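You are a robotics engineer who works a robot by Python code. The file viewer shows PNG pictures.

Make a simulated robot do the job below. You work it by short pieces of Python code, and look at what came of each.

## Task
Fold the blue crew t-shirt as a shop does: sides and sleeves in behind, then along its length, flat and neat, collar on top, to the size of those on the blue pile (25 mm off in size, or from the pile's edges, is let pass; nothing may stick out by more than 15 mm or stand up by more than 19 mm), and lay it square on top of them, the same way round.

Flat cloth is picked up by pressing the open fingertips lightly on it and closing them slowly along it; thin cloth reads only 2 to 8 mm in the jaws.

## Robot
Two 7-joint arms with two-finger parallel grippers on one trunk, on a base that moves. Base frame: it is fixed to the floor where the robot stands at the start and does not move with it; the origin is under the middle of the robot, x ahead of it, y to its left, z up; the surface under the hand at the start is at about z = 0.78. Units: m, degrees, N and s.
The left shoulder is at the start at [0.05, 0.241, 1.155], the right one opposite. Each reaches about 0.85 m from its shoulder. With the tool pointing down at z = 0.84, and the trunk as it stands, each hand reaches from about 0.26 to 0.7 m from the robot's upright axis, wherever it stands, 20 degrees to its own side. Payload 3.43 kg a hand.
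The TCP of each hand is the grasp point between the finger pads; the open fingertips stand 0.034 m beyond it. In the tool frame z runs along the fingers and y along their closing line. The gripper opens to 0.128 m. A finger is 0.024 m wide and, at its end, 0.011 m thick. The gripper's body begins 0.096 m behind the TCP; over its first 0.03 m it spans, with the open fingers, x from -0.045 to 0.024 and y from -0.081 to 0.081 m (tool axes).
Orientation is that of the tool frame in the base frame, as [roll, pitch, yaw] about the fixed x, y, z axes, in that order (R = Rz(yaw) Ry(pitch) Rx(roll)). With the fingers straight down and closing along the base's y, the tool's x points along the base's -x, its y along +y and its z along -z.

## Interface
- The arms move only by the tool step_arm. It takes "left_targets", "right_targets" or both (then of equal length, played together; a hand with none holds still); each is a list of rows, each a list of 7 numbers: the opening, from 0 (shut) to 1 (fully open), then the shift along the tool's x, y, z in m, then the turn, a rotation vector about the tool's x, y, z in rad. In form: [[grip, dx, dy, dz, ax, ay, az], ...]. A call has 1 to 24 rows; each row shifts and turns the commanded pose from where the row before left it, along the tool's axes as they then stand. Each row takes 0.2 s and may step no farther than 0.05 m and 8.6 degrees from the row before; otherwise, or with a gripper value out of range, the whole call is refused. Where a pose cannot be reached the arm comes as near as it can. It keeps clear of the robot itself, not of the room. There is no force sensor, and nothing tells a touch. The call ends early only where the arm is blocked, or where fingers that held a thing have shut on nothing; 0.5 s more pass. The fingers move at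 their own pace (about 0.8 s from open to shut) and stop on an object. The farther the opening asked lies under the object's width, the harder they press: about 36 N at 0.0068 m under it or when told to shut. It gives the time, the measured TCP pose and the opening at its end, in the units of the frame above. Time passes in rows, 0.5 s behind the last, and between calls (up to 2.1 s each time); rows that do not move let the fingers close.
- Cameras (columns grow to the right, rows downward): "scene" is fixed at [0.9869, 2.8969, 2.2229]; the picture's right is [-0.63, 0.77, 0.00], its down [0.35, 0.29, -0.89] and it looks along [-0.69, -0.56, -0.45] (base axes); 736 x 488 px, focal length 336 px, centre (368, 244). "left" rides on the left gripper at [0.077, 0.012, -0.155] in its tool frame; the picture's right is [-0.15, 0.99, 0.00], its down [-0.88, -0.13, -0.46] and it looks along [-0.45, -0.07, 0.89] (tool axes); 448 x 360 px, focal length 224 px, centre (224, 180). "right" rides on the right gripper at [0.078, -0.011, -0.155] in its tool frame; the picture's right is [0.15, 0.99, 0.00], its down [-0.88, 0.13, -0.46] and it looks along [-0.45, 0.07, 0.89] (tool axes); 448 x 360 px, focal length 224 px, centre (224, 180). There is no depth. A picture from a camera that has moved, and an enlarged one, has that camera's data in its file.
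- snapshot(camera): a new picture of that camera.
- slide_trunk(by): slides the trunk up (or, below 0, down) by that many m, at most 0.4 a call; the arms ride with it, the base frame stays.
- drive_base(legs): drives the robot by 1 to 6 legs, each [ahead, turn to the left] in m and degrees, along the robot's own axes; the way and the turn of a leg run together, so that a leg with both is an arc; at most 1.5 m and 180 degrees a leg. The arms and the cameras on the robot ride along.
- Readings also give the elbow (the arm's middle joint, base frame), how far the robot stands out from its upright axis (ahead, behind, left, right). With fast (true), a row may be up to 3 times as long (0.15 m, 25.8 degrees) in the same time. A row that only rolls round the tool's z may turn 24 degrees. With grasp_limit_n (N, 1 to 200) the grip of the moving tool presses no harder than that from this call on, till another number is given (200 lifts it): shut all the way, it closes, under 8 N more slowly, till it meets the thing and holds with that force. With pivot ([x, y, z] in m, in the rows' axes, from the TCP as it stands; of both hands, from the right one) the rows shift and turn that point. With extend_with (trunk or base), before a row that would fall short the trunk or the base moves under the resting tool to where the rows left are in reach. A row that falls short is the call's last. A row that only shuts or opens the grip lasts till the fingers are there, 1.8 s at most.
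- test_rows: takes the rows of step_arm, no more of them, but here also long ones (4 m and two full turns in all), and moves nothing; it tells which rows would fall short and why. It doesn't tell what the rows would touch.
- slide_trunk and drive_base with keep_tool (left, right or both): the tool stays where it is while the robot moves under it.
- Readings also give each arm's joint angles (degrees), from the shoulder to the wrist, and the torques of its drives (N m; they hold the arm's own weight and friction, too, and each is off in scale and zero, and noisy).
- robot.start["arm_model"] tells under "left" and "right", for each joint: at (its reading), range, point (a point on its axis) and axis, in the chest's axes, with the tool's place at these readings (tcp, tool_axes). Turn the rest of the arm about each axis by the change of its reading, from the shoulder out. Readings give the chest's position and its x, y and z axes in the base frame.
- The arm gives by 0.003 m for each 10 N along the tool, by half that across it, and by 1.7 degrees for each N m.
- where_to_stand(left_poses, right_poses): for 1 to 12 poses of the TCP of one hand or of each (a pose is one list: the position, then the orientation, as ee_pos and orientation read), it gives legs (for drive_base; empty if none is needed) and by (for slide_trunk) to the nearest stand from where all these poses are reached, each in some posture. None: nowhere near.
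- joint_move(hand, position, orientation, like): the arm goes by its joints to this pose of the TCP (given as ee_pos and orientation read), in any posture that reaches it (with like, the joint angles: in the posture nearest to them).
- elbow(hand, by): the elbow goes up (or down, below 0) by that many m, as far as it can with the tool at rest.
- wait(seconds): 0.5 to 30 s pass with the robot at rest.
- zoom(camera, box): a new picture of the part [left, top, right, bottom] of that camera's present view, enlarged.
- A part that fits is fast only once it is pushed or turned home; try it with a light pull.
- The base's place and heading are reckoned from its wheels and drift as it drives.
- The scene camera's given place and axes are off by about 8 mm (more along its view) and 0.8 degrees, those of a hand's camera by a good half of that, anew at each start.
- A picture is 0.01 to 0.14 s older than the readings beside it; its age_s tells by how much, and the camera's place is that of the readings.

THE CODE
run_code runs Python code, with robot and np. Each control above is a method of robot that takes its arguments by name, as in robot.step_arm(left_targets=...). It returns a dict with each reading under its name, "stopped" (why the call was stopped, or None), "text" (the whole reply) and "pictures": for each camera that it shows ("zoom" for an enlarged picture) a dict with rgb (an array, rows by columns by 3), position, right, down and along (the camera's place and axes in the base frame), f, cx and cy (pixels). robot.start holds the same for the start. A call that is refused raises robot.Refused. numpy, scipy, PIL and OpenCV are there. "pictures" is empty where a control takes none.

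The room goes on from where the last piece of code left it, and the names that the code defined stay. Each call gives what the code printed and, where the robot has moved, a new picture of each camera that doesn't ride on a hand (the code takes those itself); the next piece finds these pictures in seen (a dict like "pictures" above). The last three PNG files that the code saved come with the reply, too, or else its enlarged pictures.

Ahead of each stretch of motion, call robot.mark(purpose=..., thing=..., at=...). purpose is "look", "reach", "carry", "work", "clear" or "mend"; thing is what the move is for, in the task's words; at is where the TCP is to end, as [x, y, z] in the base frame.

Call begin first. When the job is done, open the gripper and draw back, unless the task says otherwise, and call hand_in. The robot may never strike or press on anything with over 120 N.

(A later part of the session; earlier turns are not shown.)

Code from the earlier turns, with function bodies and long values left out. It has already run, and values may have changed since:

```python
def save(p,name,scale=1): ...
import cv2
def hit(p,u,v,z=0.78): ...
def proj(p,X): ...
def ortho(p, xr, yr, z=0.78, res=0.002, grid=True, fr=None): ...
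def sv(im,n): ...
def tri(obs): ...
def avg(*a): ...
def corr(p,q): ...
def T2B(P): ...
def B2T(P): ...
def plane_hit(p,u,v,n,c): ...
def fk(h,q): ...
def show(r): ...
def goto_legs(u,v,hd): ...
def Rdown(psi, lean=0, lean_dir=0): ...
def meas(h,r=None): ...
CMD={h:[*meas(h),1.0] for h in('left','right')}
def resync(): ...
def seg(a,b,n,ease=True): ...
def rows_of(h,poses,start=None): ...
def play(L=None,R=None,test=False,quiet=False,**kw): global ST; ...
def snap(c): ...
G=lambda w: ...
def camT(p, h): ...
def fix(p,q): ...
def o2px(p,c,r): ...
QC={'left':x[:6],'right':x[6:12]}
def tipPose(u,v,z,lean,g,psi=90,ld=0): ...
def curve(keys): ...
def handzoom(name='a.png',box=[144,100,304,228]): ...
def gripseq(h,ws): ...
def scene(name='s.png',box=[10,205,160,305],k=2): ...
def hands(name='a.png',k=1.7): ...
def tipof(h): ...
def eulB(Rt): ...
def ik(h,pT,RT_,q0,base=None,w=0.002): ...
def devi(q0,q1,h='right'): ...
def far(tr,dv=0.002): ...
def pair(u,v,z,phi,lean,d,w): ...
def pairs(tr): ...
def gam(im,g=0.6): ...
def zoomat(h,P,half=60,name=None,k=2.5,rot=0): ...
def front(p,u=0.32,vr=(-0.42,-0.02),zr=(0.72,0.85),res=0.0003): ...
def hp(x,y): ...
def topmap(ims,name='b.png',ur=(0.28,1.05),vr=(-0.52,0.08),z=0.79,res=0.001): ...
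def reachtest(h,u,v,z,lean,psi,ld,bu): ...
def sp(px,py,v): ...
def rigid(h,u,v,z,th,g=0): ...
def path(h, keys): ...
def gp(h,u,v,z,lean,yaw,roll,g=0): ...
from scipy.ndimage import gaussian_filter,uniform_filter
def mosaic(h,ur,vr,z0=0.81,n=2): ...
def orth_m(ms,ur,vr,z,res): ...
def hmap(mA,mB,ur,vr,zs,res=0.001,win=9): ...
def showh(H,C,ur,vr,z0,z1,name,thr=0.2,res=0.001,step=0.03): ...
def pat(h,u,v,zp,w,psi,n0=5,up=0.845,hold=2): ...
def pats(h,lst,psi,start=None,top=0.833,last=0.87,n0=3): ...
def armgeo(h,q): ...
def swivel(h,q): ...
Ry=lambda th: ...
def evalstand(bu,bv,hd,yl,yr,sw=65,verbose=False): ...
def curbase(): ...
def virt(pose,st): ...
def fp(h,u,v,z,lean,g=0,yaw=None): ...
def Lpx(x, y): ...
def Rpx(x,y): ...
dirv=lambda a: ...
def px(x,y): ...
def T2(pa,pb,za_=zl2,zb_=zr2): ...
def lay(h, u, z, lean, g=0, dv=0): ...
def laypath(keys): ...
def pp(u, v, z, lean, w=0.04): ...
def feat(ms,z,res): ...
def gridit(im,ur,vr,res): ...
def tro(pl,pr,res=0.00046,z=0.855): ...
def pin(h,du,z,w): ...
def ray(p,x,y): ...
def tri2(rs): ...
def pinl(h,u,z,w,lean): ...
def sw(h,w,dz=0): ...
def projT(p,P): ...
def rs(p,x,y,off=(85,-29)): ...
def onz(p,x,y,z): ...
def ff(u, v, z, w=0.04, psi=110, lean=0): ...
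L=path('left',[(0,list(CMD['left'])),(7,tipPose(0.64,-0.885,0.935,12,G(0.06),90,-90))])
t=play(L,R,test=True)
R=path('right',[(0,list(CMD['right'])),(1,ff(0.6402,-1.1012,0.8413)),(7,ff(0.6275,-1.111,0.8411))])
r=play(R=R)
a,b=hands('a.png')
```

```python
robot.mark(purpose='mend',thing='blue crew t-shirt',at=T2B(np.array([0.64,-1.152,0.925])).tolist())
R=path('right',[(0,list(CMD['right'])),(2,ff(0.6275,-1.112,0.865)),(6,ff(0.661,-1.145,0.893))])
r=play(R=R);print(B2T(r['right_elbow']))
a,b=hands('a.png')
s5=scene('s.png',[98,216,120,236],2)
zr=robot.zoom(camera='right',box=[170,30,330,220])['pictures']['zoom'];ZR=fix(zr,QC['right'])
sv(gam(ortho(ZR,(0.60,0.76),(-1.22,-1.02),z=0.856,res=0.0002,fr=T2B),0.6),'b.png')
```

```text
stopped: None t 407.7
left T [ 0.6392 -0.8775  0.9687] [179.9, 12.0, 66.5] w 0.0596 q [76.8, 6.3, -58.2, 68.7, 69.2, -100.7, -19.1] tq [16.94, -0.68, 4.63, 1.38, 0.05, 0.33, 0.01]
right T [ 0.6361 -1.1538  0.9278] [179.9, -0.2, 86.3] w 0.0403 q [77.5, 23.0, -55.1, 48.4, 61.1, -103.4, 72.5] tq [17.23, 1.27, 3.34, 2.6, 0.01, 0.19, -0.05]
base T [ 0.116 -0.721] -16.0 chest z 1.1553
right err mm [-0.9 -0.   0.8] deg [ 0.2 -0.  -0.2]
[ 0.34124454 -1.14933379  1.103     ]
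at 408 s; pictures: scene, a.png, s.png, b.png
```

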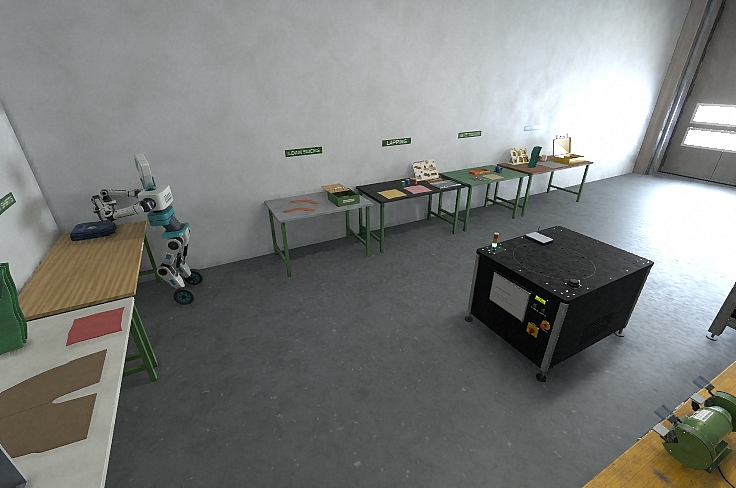

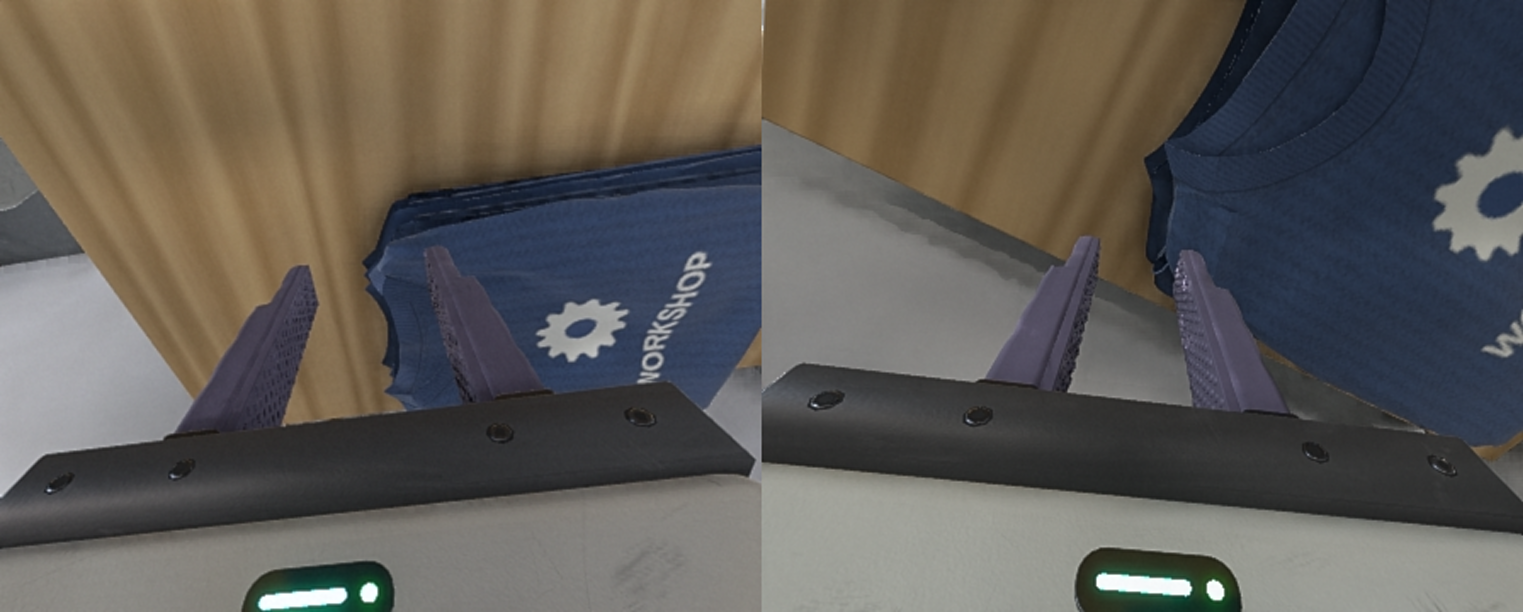

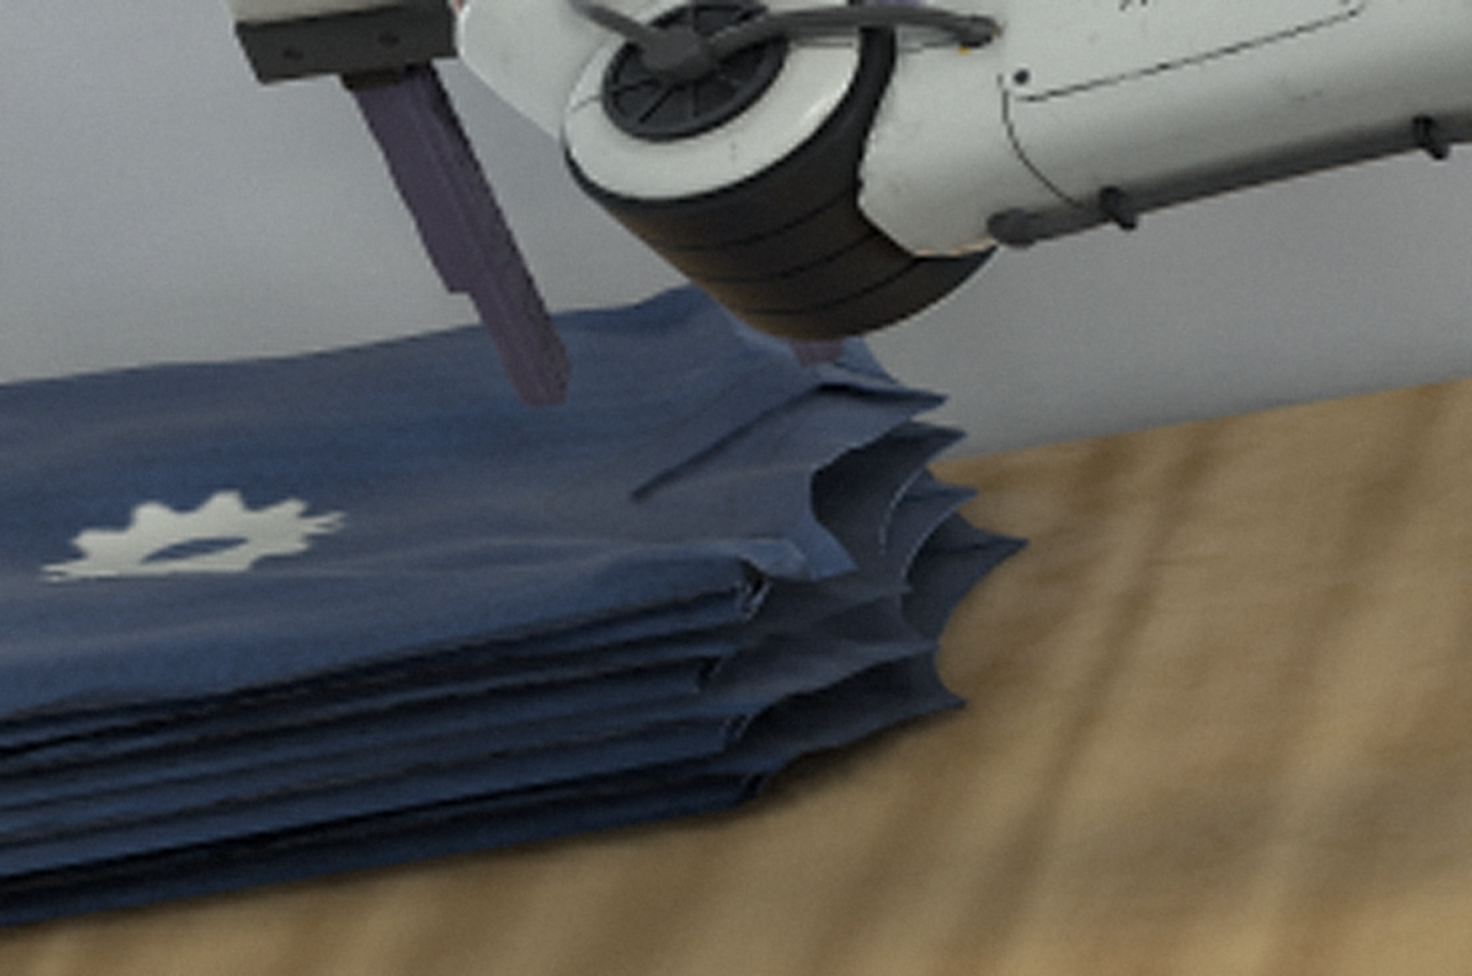

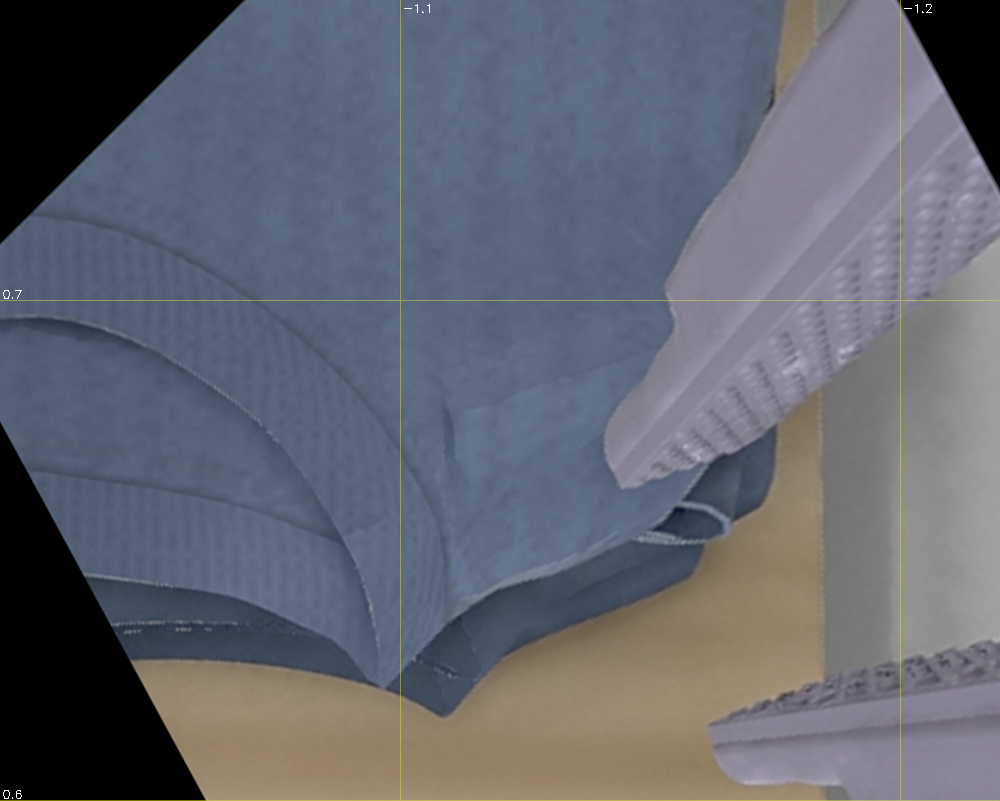

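```python
robot.mark(purpose='mend',thing='blue crew t-shirt',at=T2B(np.array([0.634,-1.163,0.881])).tolist())
R=path('right',[(0,list(CMD['right'])),(3,ff(0.668,-1.149,0.865)),(7,ff(0.668,-1.150,0.8476))])
R+=seg(R[-1],ff(0.658,-1.1545,0.8466),5)
r=play(R=R);print(B2T(r['right_elbow']))
a,b=hands('a.png')
s5=scene('s.png',[98,216,120,236],2)
zr=robot.zoom(camera='right',box=[170,30,330,220])['pictures']['zoom'];ZR=fix(zr,QC['right'])
sv(gam(ortho(ZR,(0.60,0.76),(-1.22,-1.02),z=0.856,res=0.0002,fr=T2B),0.6),'b.png')
```

```text
stopped: None t 410.3
left T [ 0.6392 -0.8775  0.9687] [179.9, 12.0, 66.5] w 0.0596 q [76.8, 6.3, -58.2, 68.7, 69.3, -100.7, -19.2] tq [17.08, -0.72, 4.5, 1.55, -0.01, 0.29, 0.04]
right T [ 0.6334 -1.1629  0.8816] [179.7, 0.0, 86.3] w 0.0403 q [73.7, 24.3, -57.4, 48.0, 61.7, -97.8, 71.5] tq [16.2, 1.36, 3.26, 2.12, 0.13, -0.09, -0.11]
base T [ 0.116 -0.721] -16.0 chest z 1.1553
right err mm [-0.7  0.3  1. ] deg [ 0.1 -0.3 -0.2]
[ 0.33299295 -1.15292701  1.085     ]
at 410 s; pictures: scene, a.png, s.png, b.png
```

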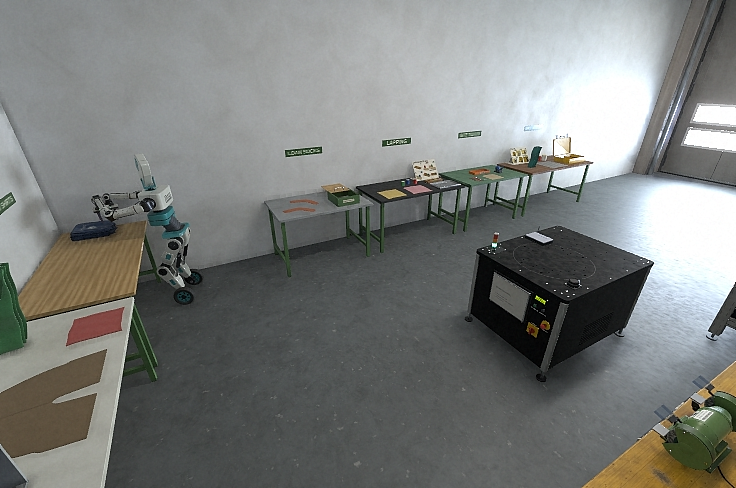

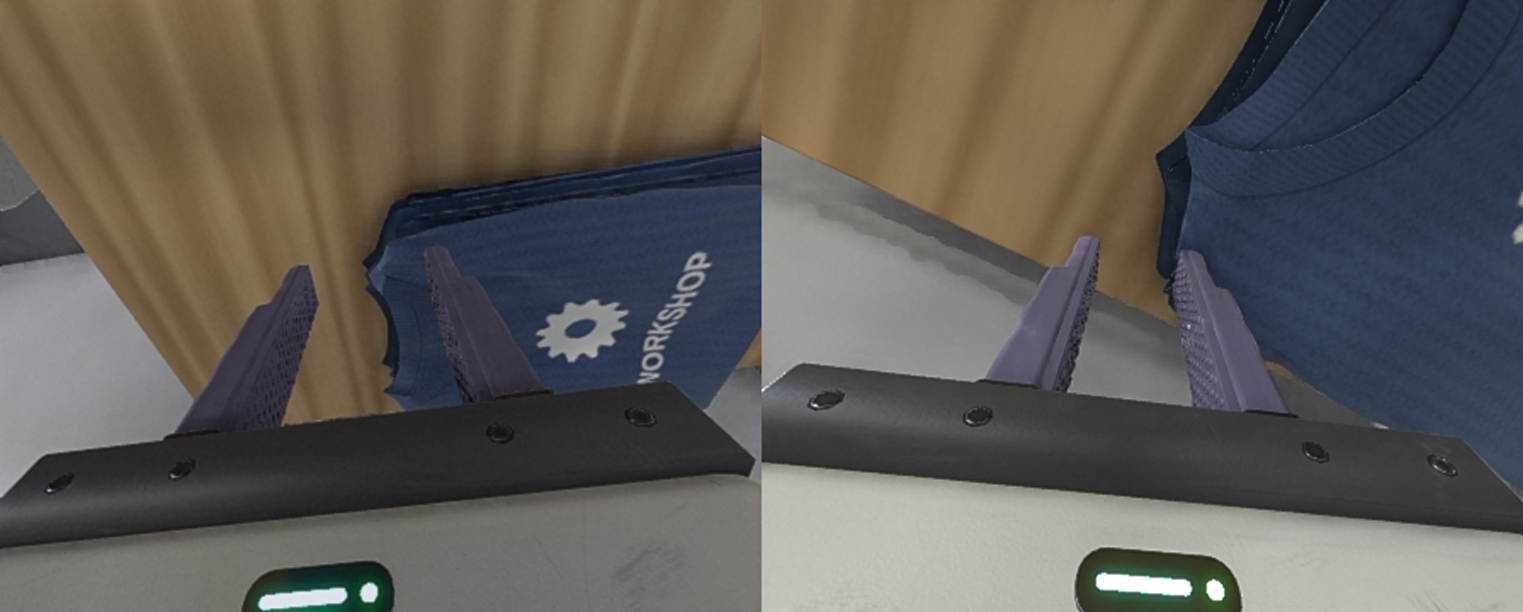

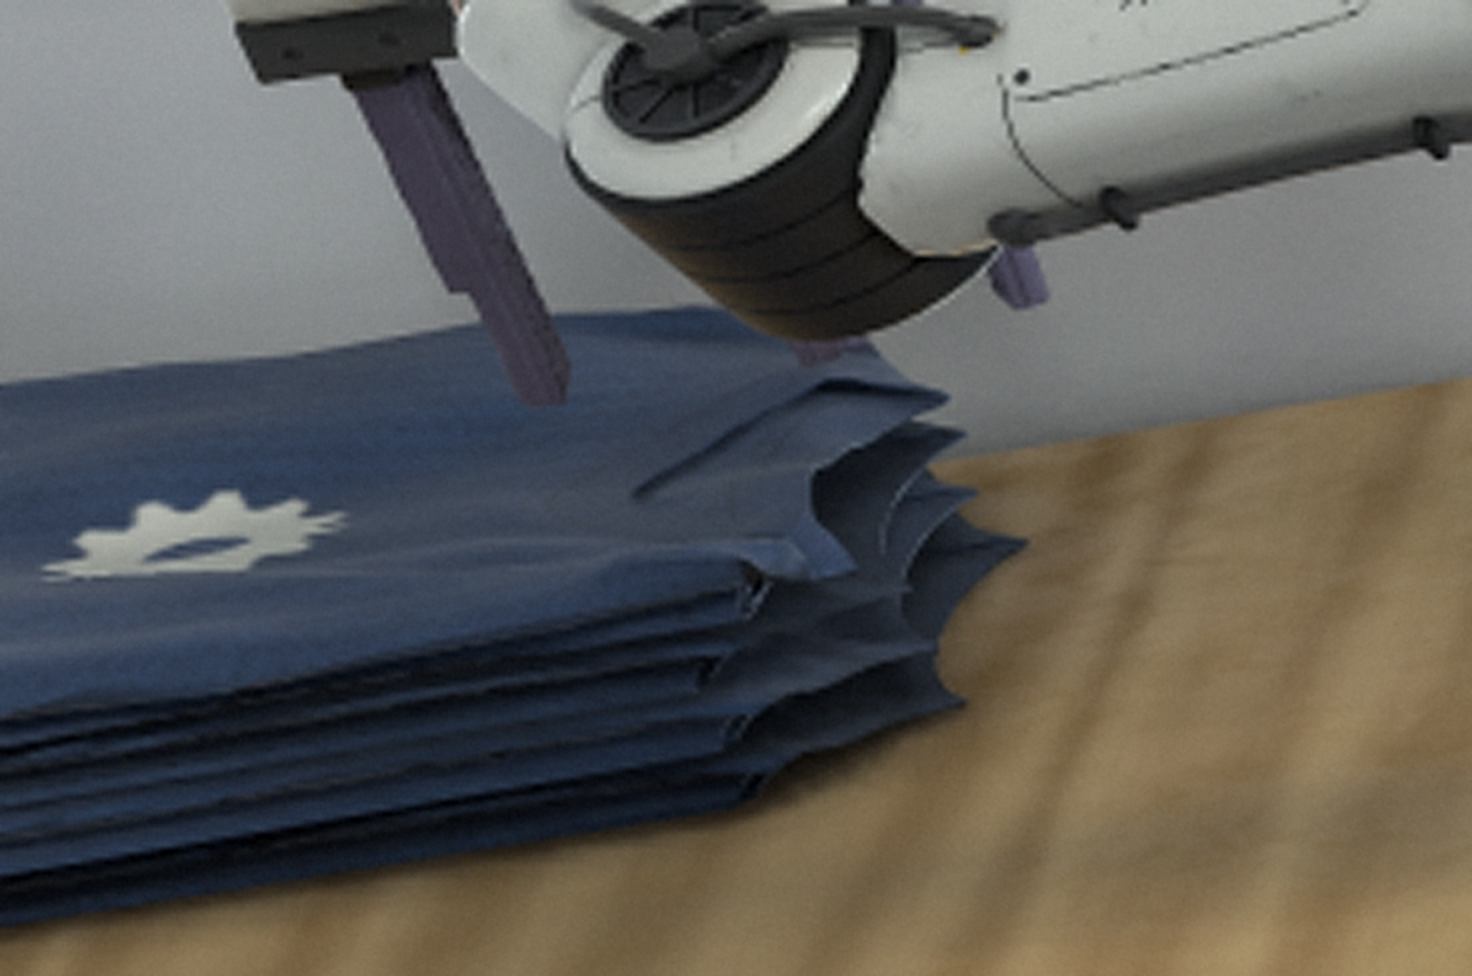

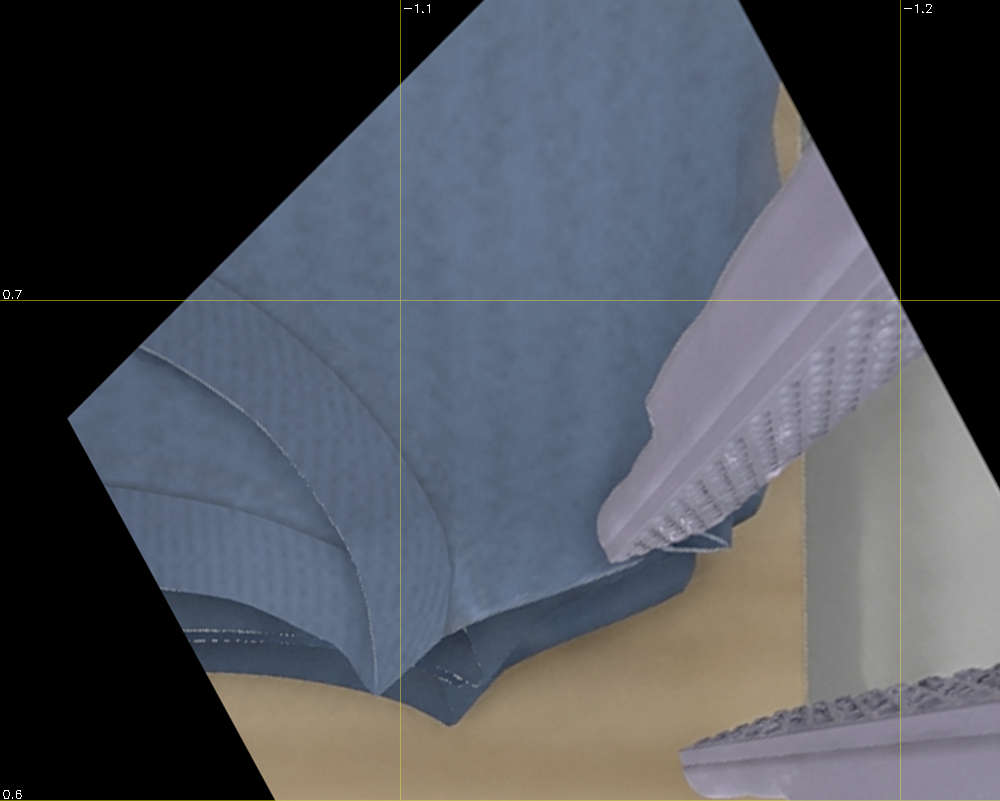

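```python
robot.mark(purpose='clear',thing='blue crew t-shirt',at=T2B(np.array([0.66,-1.11,1.0])).tolist())
R=path('right',[(0,list(CMD['right'])),(2,ff(0.658,-1.1545,0.872)),(9,tipPose(0.68,-1.11,0.975,14,G(0.10),100,0))])
L=path('left',[(0,list(CMD['left'])),(9,tipPose(0.675,-0.885,1.0,14,G(0.10),90,-45))])
t=play(L,R,test=True)
if 'every row' in t['text']:
    r=play(L,R)
    print(B2T(r['right_elbow']))
a,b=hands('a.png')
s6=scene('s.png',[62,208,122,248],2)
topmap([a,b],ur=(0.58,1.02),vr=(-1.24,-0.86),res=0.0007,z=0.86)
```

```text
every row is in reach
stopped: None t 412.6
left T [ 0.6686 -0.8784  1.0332] [170.1, 10.0, 65.4] w 0.0997 q [84.9, 4.4, -58.9, 66.3, 65.2, -102.8, -20.1] tq [17.0, 0.28, 4.47, 1.25, -0.15, 0.37, 0.05]
right T [ 0.6713 -1.1097  1.0091] [166.3, 2.7, 76.2] w 0.1001 q [80.9, 23.9, -52.6, 61.4, 61.2, -100.9, 92.0] tq [16.73, 1.23, 4.43, 2.05, 0.11, 0.4, -0.12]
base T [ 0.116 -0.721] -16.0 chest z 1.1561
left err mm [-0.6  0.8  0.2] deg [-0.1  0.1 -0.2]
right err mm [-0.5  0.3  1.1] deg [-0.3  0.   0. ]
[ 0.34100784 -1.15379966  1.122     ]
at 413 s; pictures: scene, a.png, s.png, b.png
```

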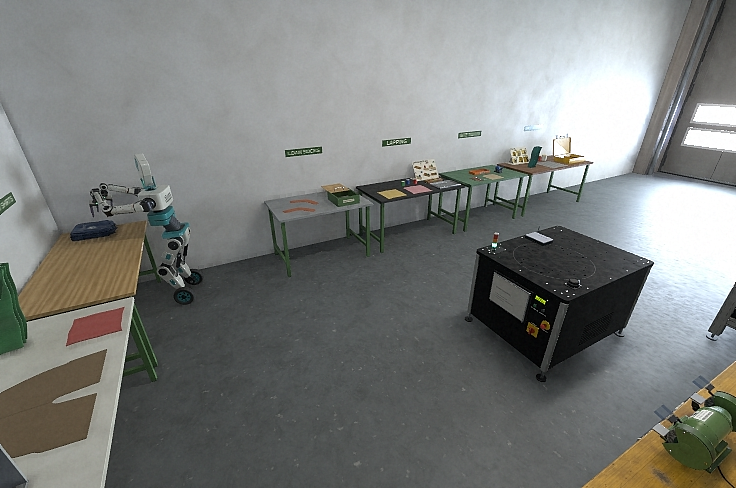

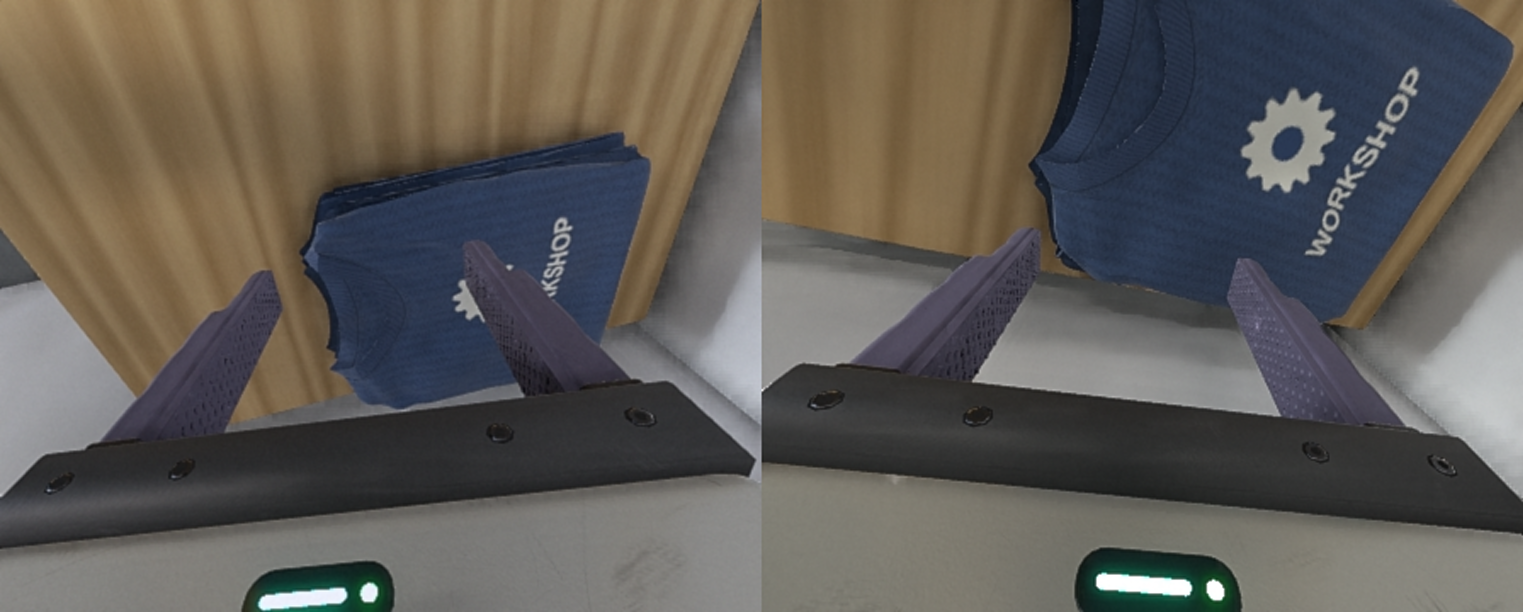

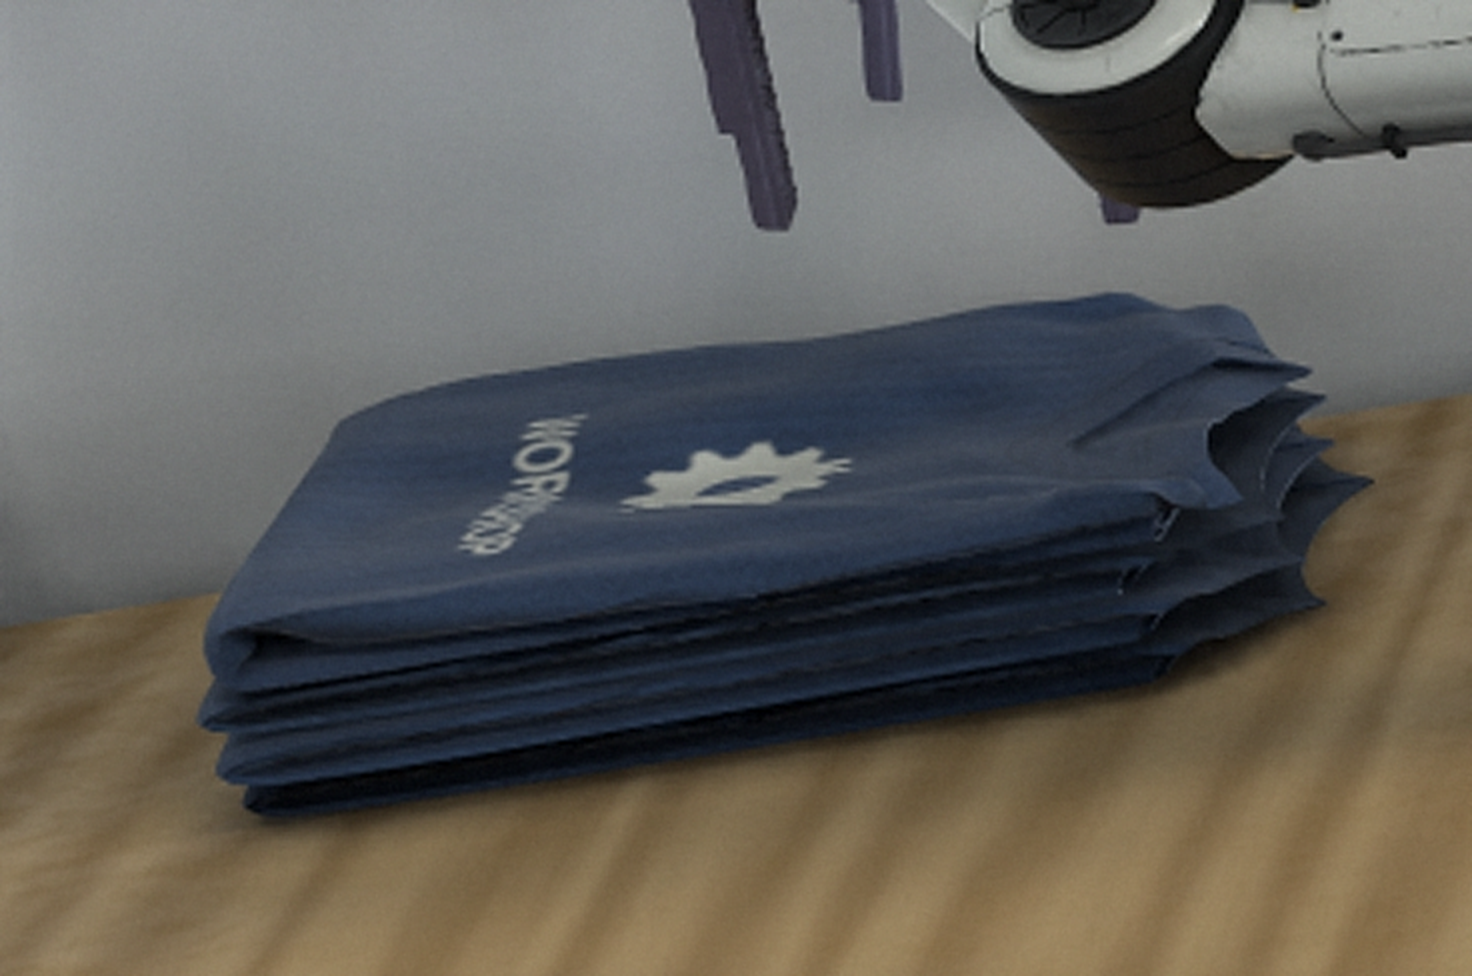

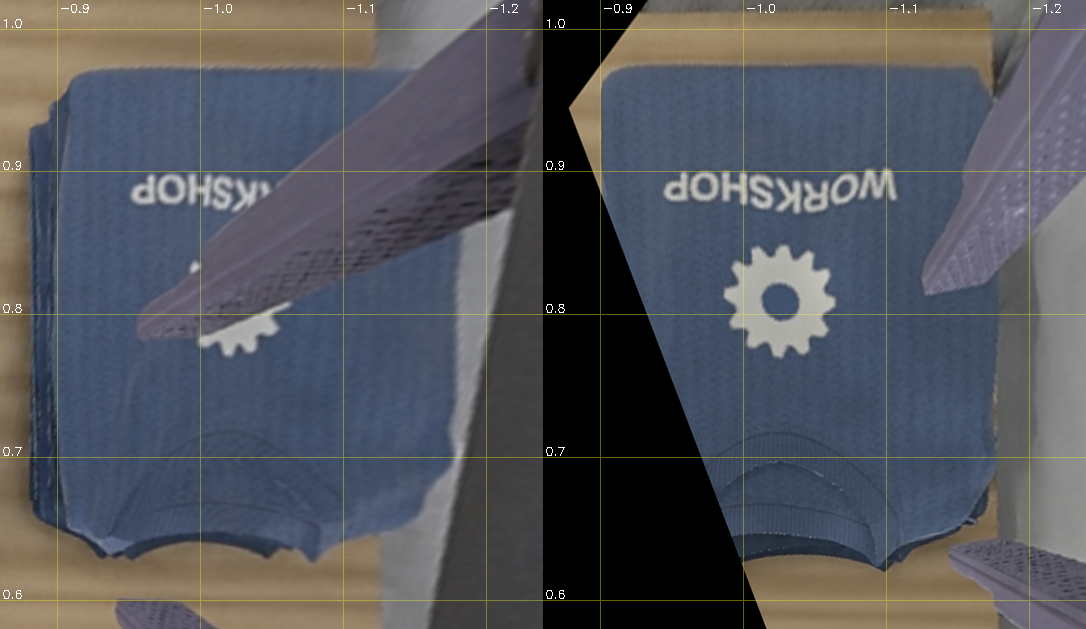

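```python
ur=(0.60,1.0);vr=(-1.21,-0.88)
def hmap(mL,mR,res=0.0008,zs=np.arange(0.838,0.892,0.0015),sg=11):
    S=[];Wt=[]
    for z in zs:
        fl=feat(mL,z,res);fr_=feat(mR,z,res);m=((fl!=0)&(fr_!=0)).astype(np.float32)
        n=gaussian_filter(fl*fr_*m,sg)/np.sqrt(gaussian_filter(fl*fl*m,sg)*gaussian_filter(fr_*fr_*m,sg)+1e-6)
        S.append(n*(gaussian_filter(m,sg)>0.45))
    S=np.array(S);return zs[S.argmax(0)],S.max(0)
mL=mosaic('left',ur,vr,0.86,3);mR=mosaic('right',ur,vr,0.86,3)
H,Q=hmap(mL,mR)
res=0.0008
print('      '+' '.join('%5d'%round(v*1000) for v in np.arange(-0.915,-1.185,-0.02)))
for u in np.arange(0.965,0.63,-0.02):
    row=[]
    for v in np.arange(-0.915,-1.185,-0.02):
        i=int((ur[1]-u)/res);j=int((vr[1]-v)/res)
        row.append('%5d'%round((H[i,j]-0.84)*1000) if Q[i,j]>0.3 else '    .')
    print('%.3f'%u,' '.join(row))
sv(gam(np.hstack([orth_m(mL,ur,vr,0.86,0.00046),orth_m(mR,ur,vr,0.86,0.00046)]),0.7),'b.png')
```

```text
-915  -935  -955  -975  -995 -1015 -1035 -1055 -1075 -1095 -1115 -1135 -1155 -1175
0.965     .    25    25    20     .    25    25     .     .    25    23    17     .     .
0.945    32    31    31    29    29    26    25    28    29    32    32     .     .     .
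0.925    29    29    29    28    26    23    22    23    26    31     .     .     .     .
0.905    29    28    28    28    26    23    22    20     .     .     .     .     .     .
0.885    28    26    29     .     .     .     .     .     .     .     .     .     .     .
0.865    28    26    29    28    25     7     .     .     .     .     .     .     .     .
0.845     .    26    29    28    23     .     .     .     .     .     .     .     .     .
0.825     .    26    28    26     .     .     .     .     .     .    17     4     .     .
0.805     .    26    26     .     .     .     .     .    26    29    28    28    28     .
0.785     .     .    23     .     .     .     .    13    19    26    28    28    28     .
0.765     .     .    22    19    16    16    13    11    13    22    28    29    28     .
0.745     .     .    20    17    16    16    13    11    11    20    25    26    28     .
0.725     .     .     .    17    16    14    11    10    11    17    22    25    25     .
0.705     .     .     .    16    16    13    10     8    10    14    17    20    22     .
0.685     .     .     .     .    13    11     7     7    10    14    19    20    19     .
0.665     .     .     .     .    13    13     7     7    11    17    19    19    19     .
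0.645     .     .     .     .     7    14    40     7     2    14    16     .     .     .
at 413 s; pictures: b.png
```

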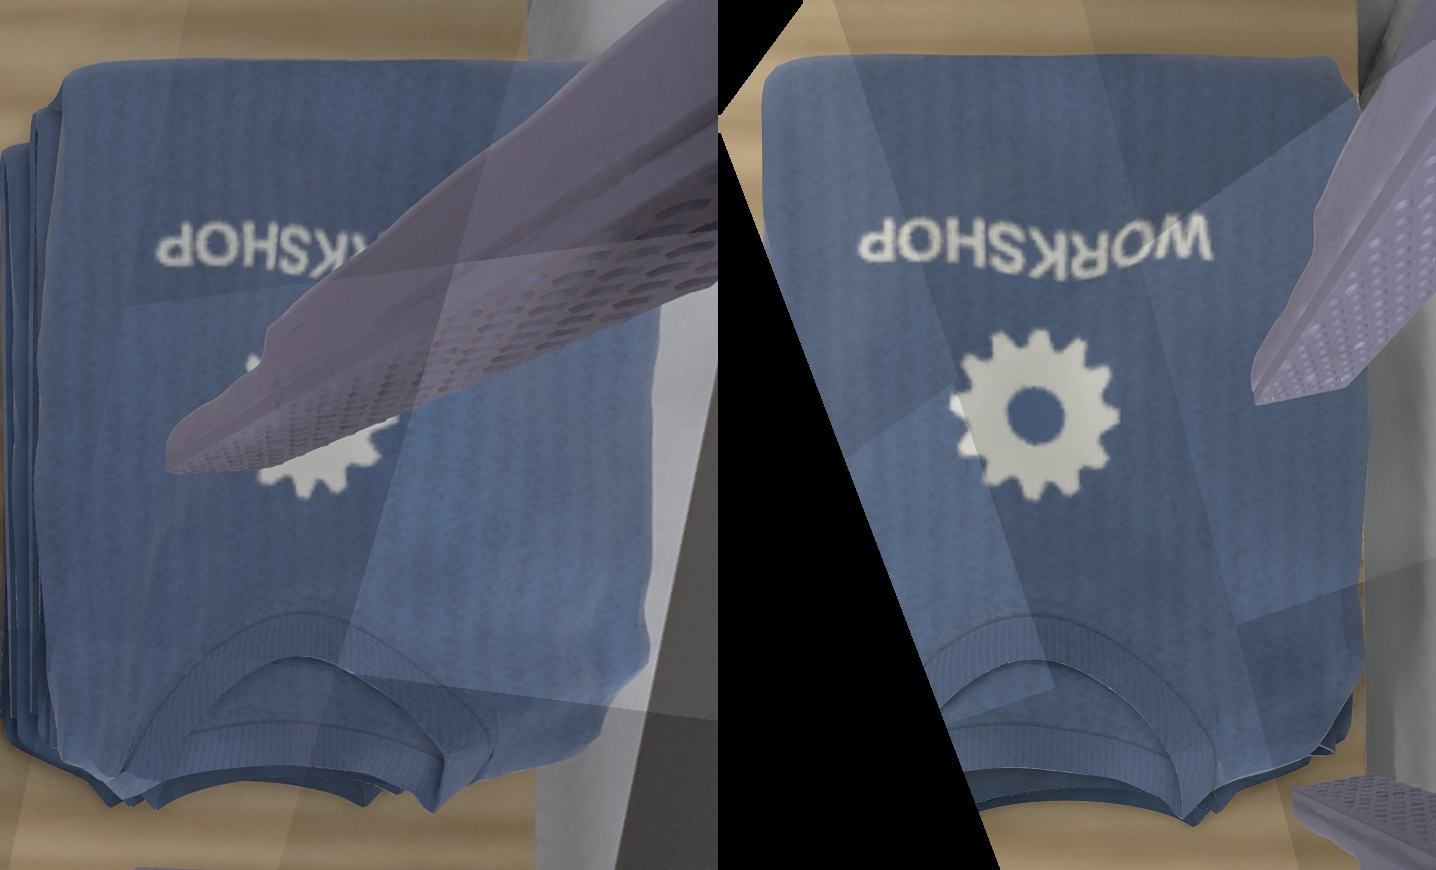

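```python
def zz(cam,box,k=1.6):
    p=robot.zoom(camera=cam,box=box)['pictures']['zoom'];return cv2.resize(gam(p['rgb'],0.65),None,fx=k,fy=k,interpolation=cv2.INTER_CUBIC).astype(np.uint8)
sv(np.hstack([zz('left',[160,100,250,180]),zz('left',[175,175,265,250])]),'a.png')
sv(np.hstack([zz('left',[310,65,400,135]),zz('right',[145,85,245,180])]),'b.png')
s7=scene('s.png',[66,222,92,244],2)
ok=Q>0.4;hh=(H[ok]-0.84)*1000;print(np.percentile(hh,[5,25,50,75,95,99]))
```

```text
[ 8.5 16.  23.5 28.  31.  32.5]
at 413 s; pictures: a.png, b.png, s.png
```

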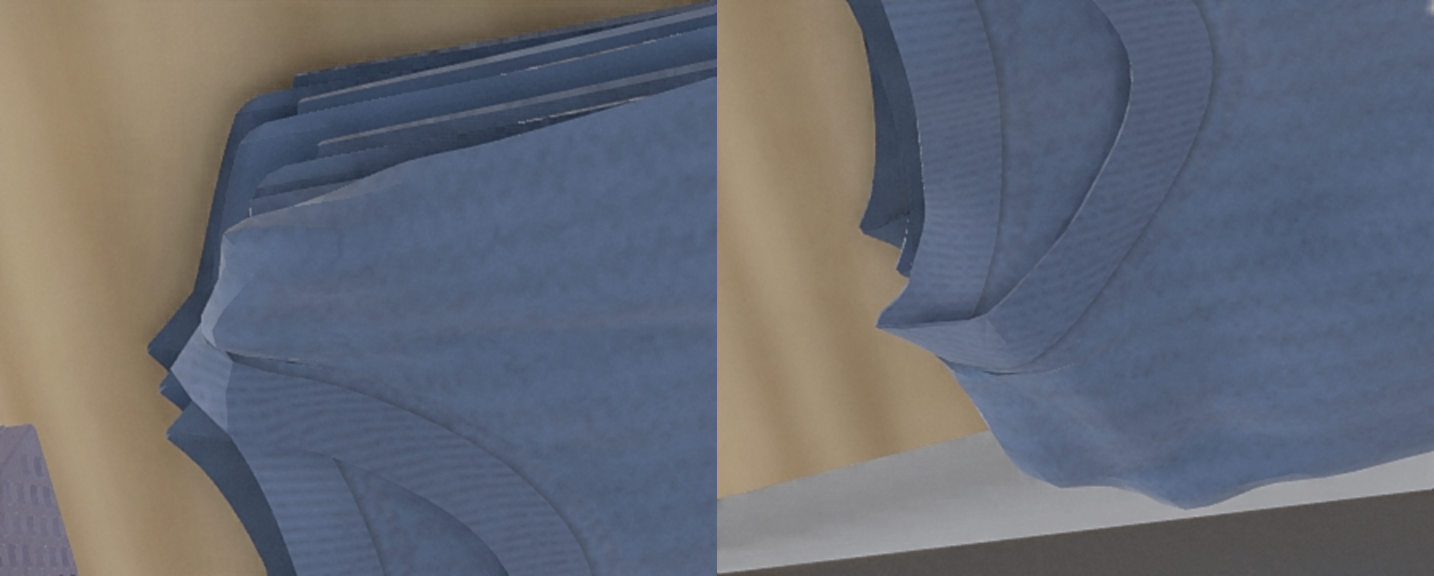

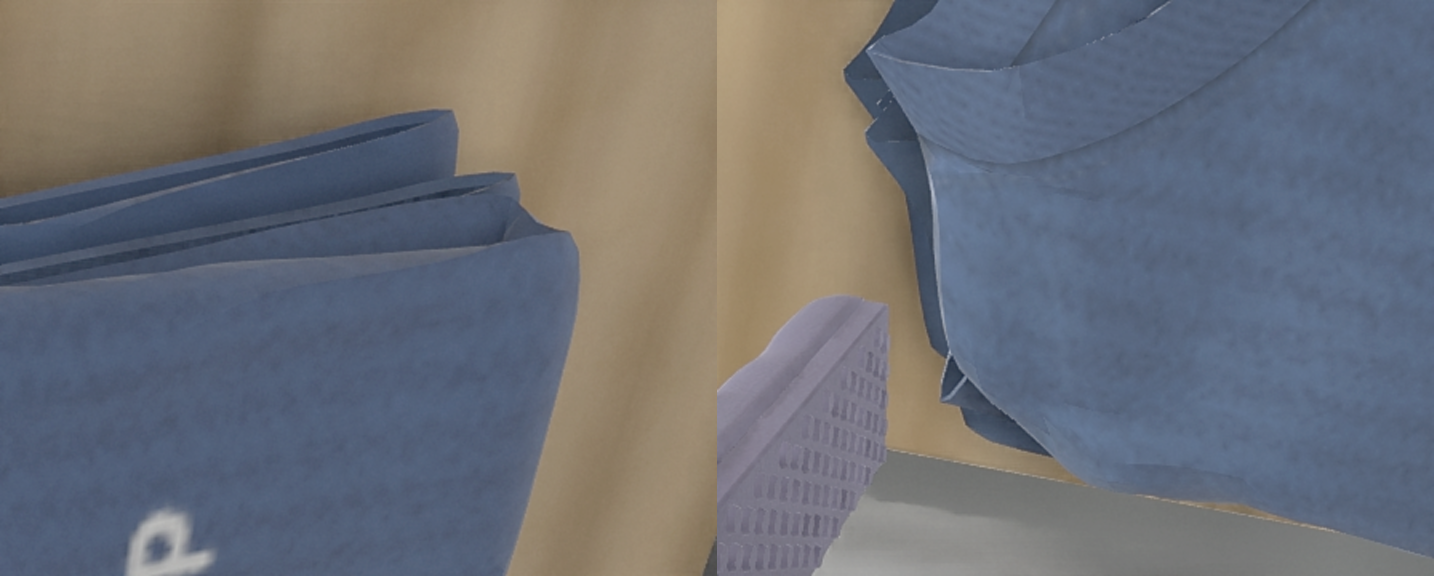

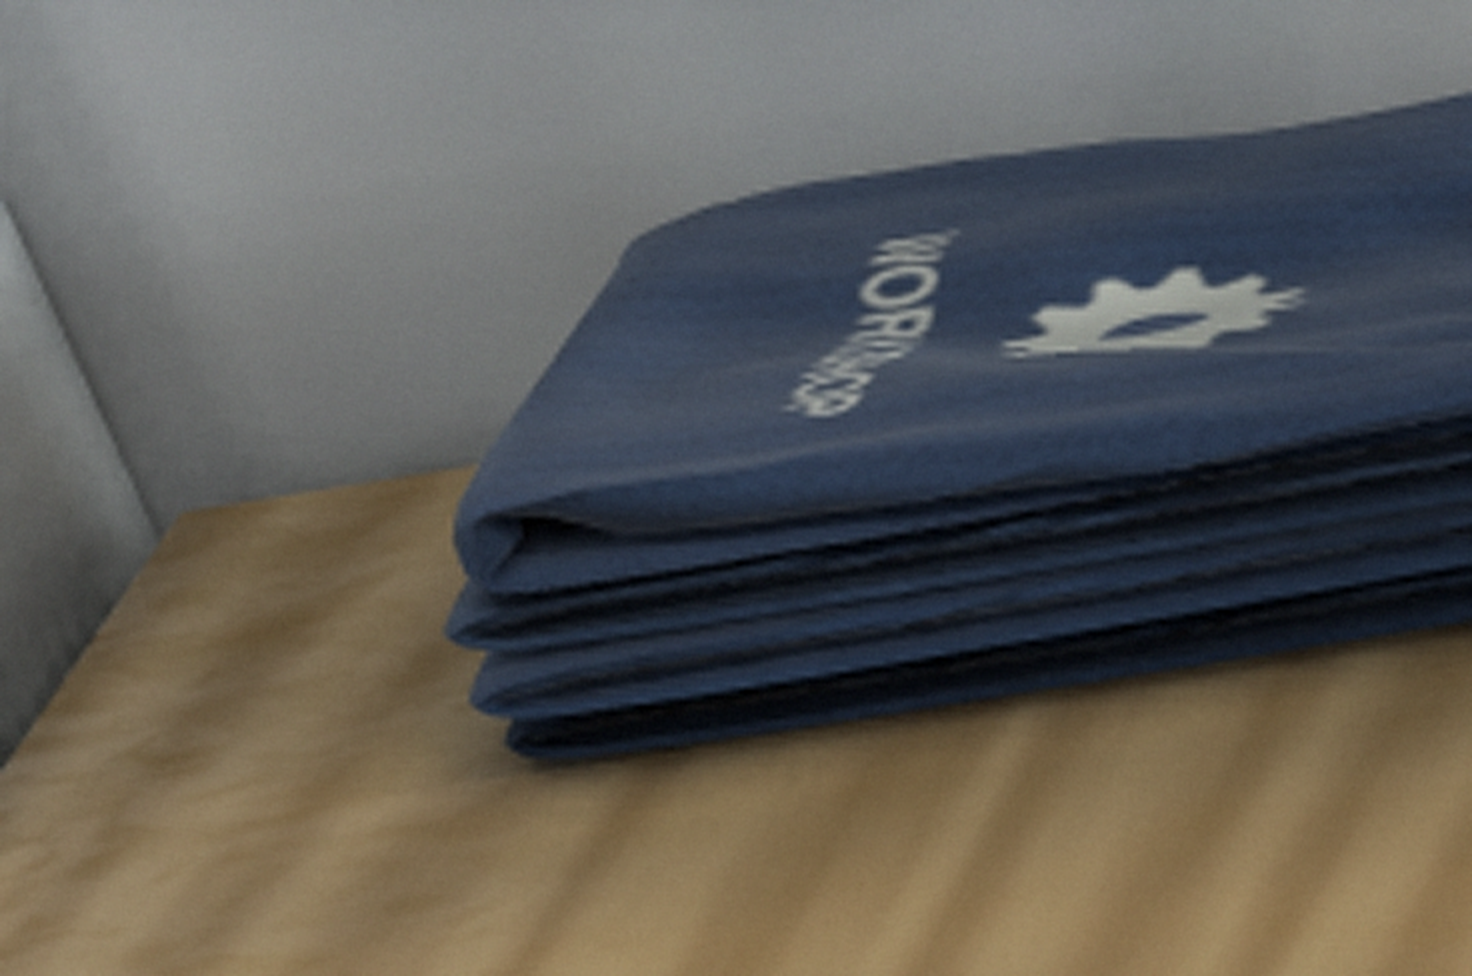

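```python
robot.mark(purpose='clear',thing='blue crew t-shirt',at=T2B(np.array([0.48,-1.055,1.009])).tolist())
r=robot.drive_base(legs=[[-0.2,0]]);ST=r;resync();show(r)
a,b=hands('a.png')
s8=scene('s.png',[62,208,122,248],2)
d=np.abs(s8['rgb'].astype(float)-s6['rgb'].astype(float)).mean(2)[145:,:]
print(np.percentile(gaussian_filter(d,2),[50,99,99.9]))
```

```text
stopped: None t 414.0
left T [ 0.4767 -0.8242  1.0344] [169.9, 10.1, 65.4] w 0.0997 q [84.9, 4.5, -58.9, 66.4, 65.2, -102.7, -20.0] tq [16.96, 0.4, 4.38, 0.86, -0.25, 0.41, 0.03]
right T [ 0.4791 -1.0555  1.0099] [165.9, 2.5, 76.2] w 0.1001 q [80.6, 24.2, -52.3, 61.8, 61.3, -100.6, 92.1] tq [16.74, 1.17, 4.13, 2.61, 0.0, 0.39, -0.1]
base T [-0.075 -0.668] -15.9 chest z 1.156
[ 3.5151324  17.33212123 20.8694571 ]
at 414 s; pictures: scene, a.png, s.png
```

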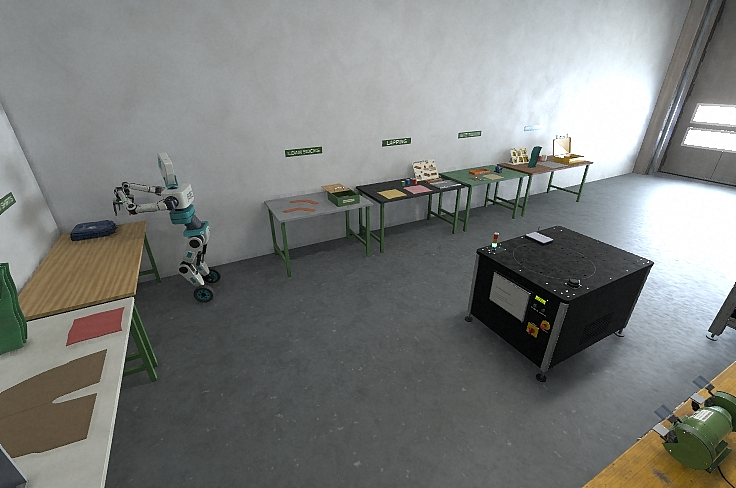

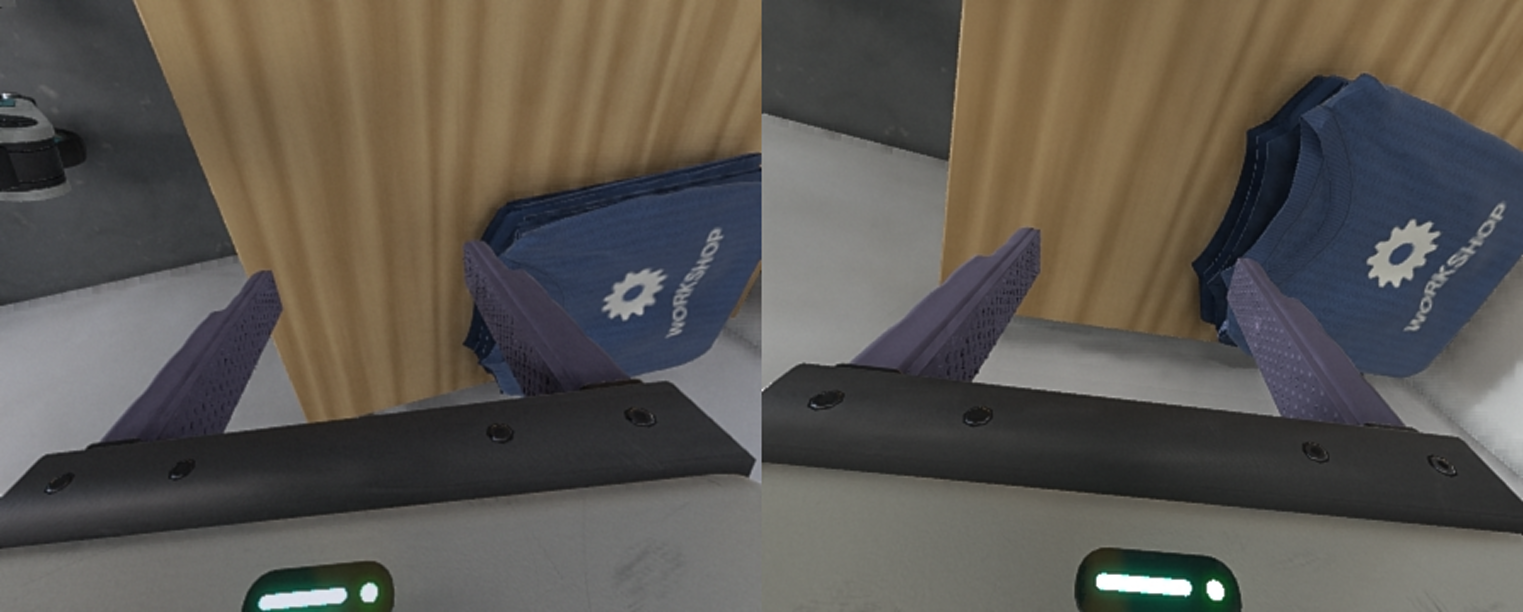

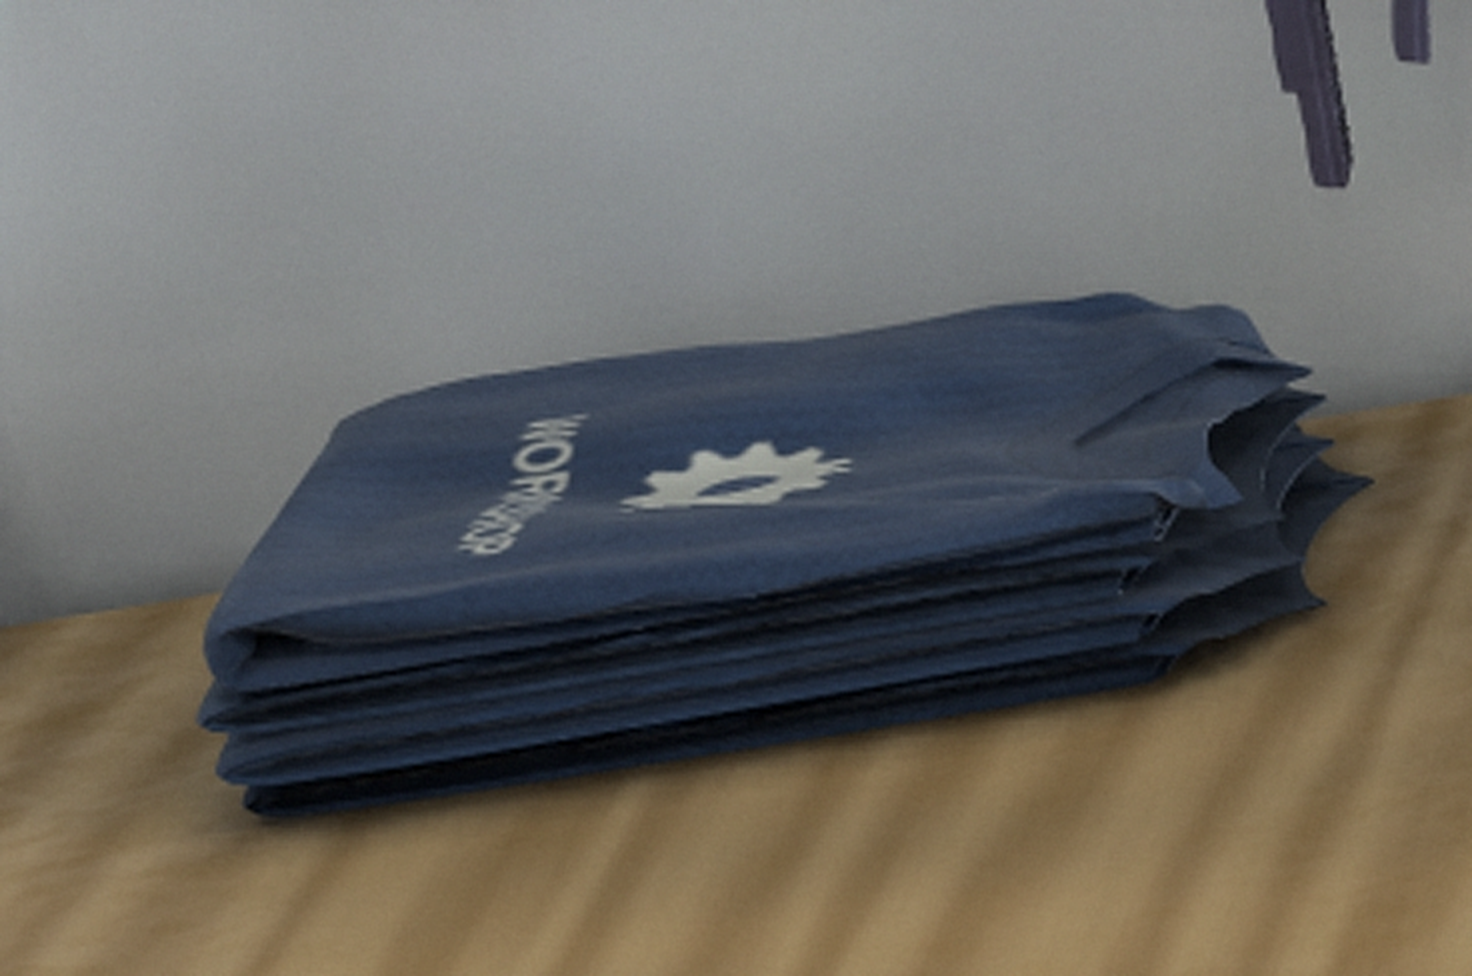

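Request:
hand_in()

```text
Handed in.
```

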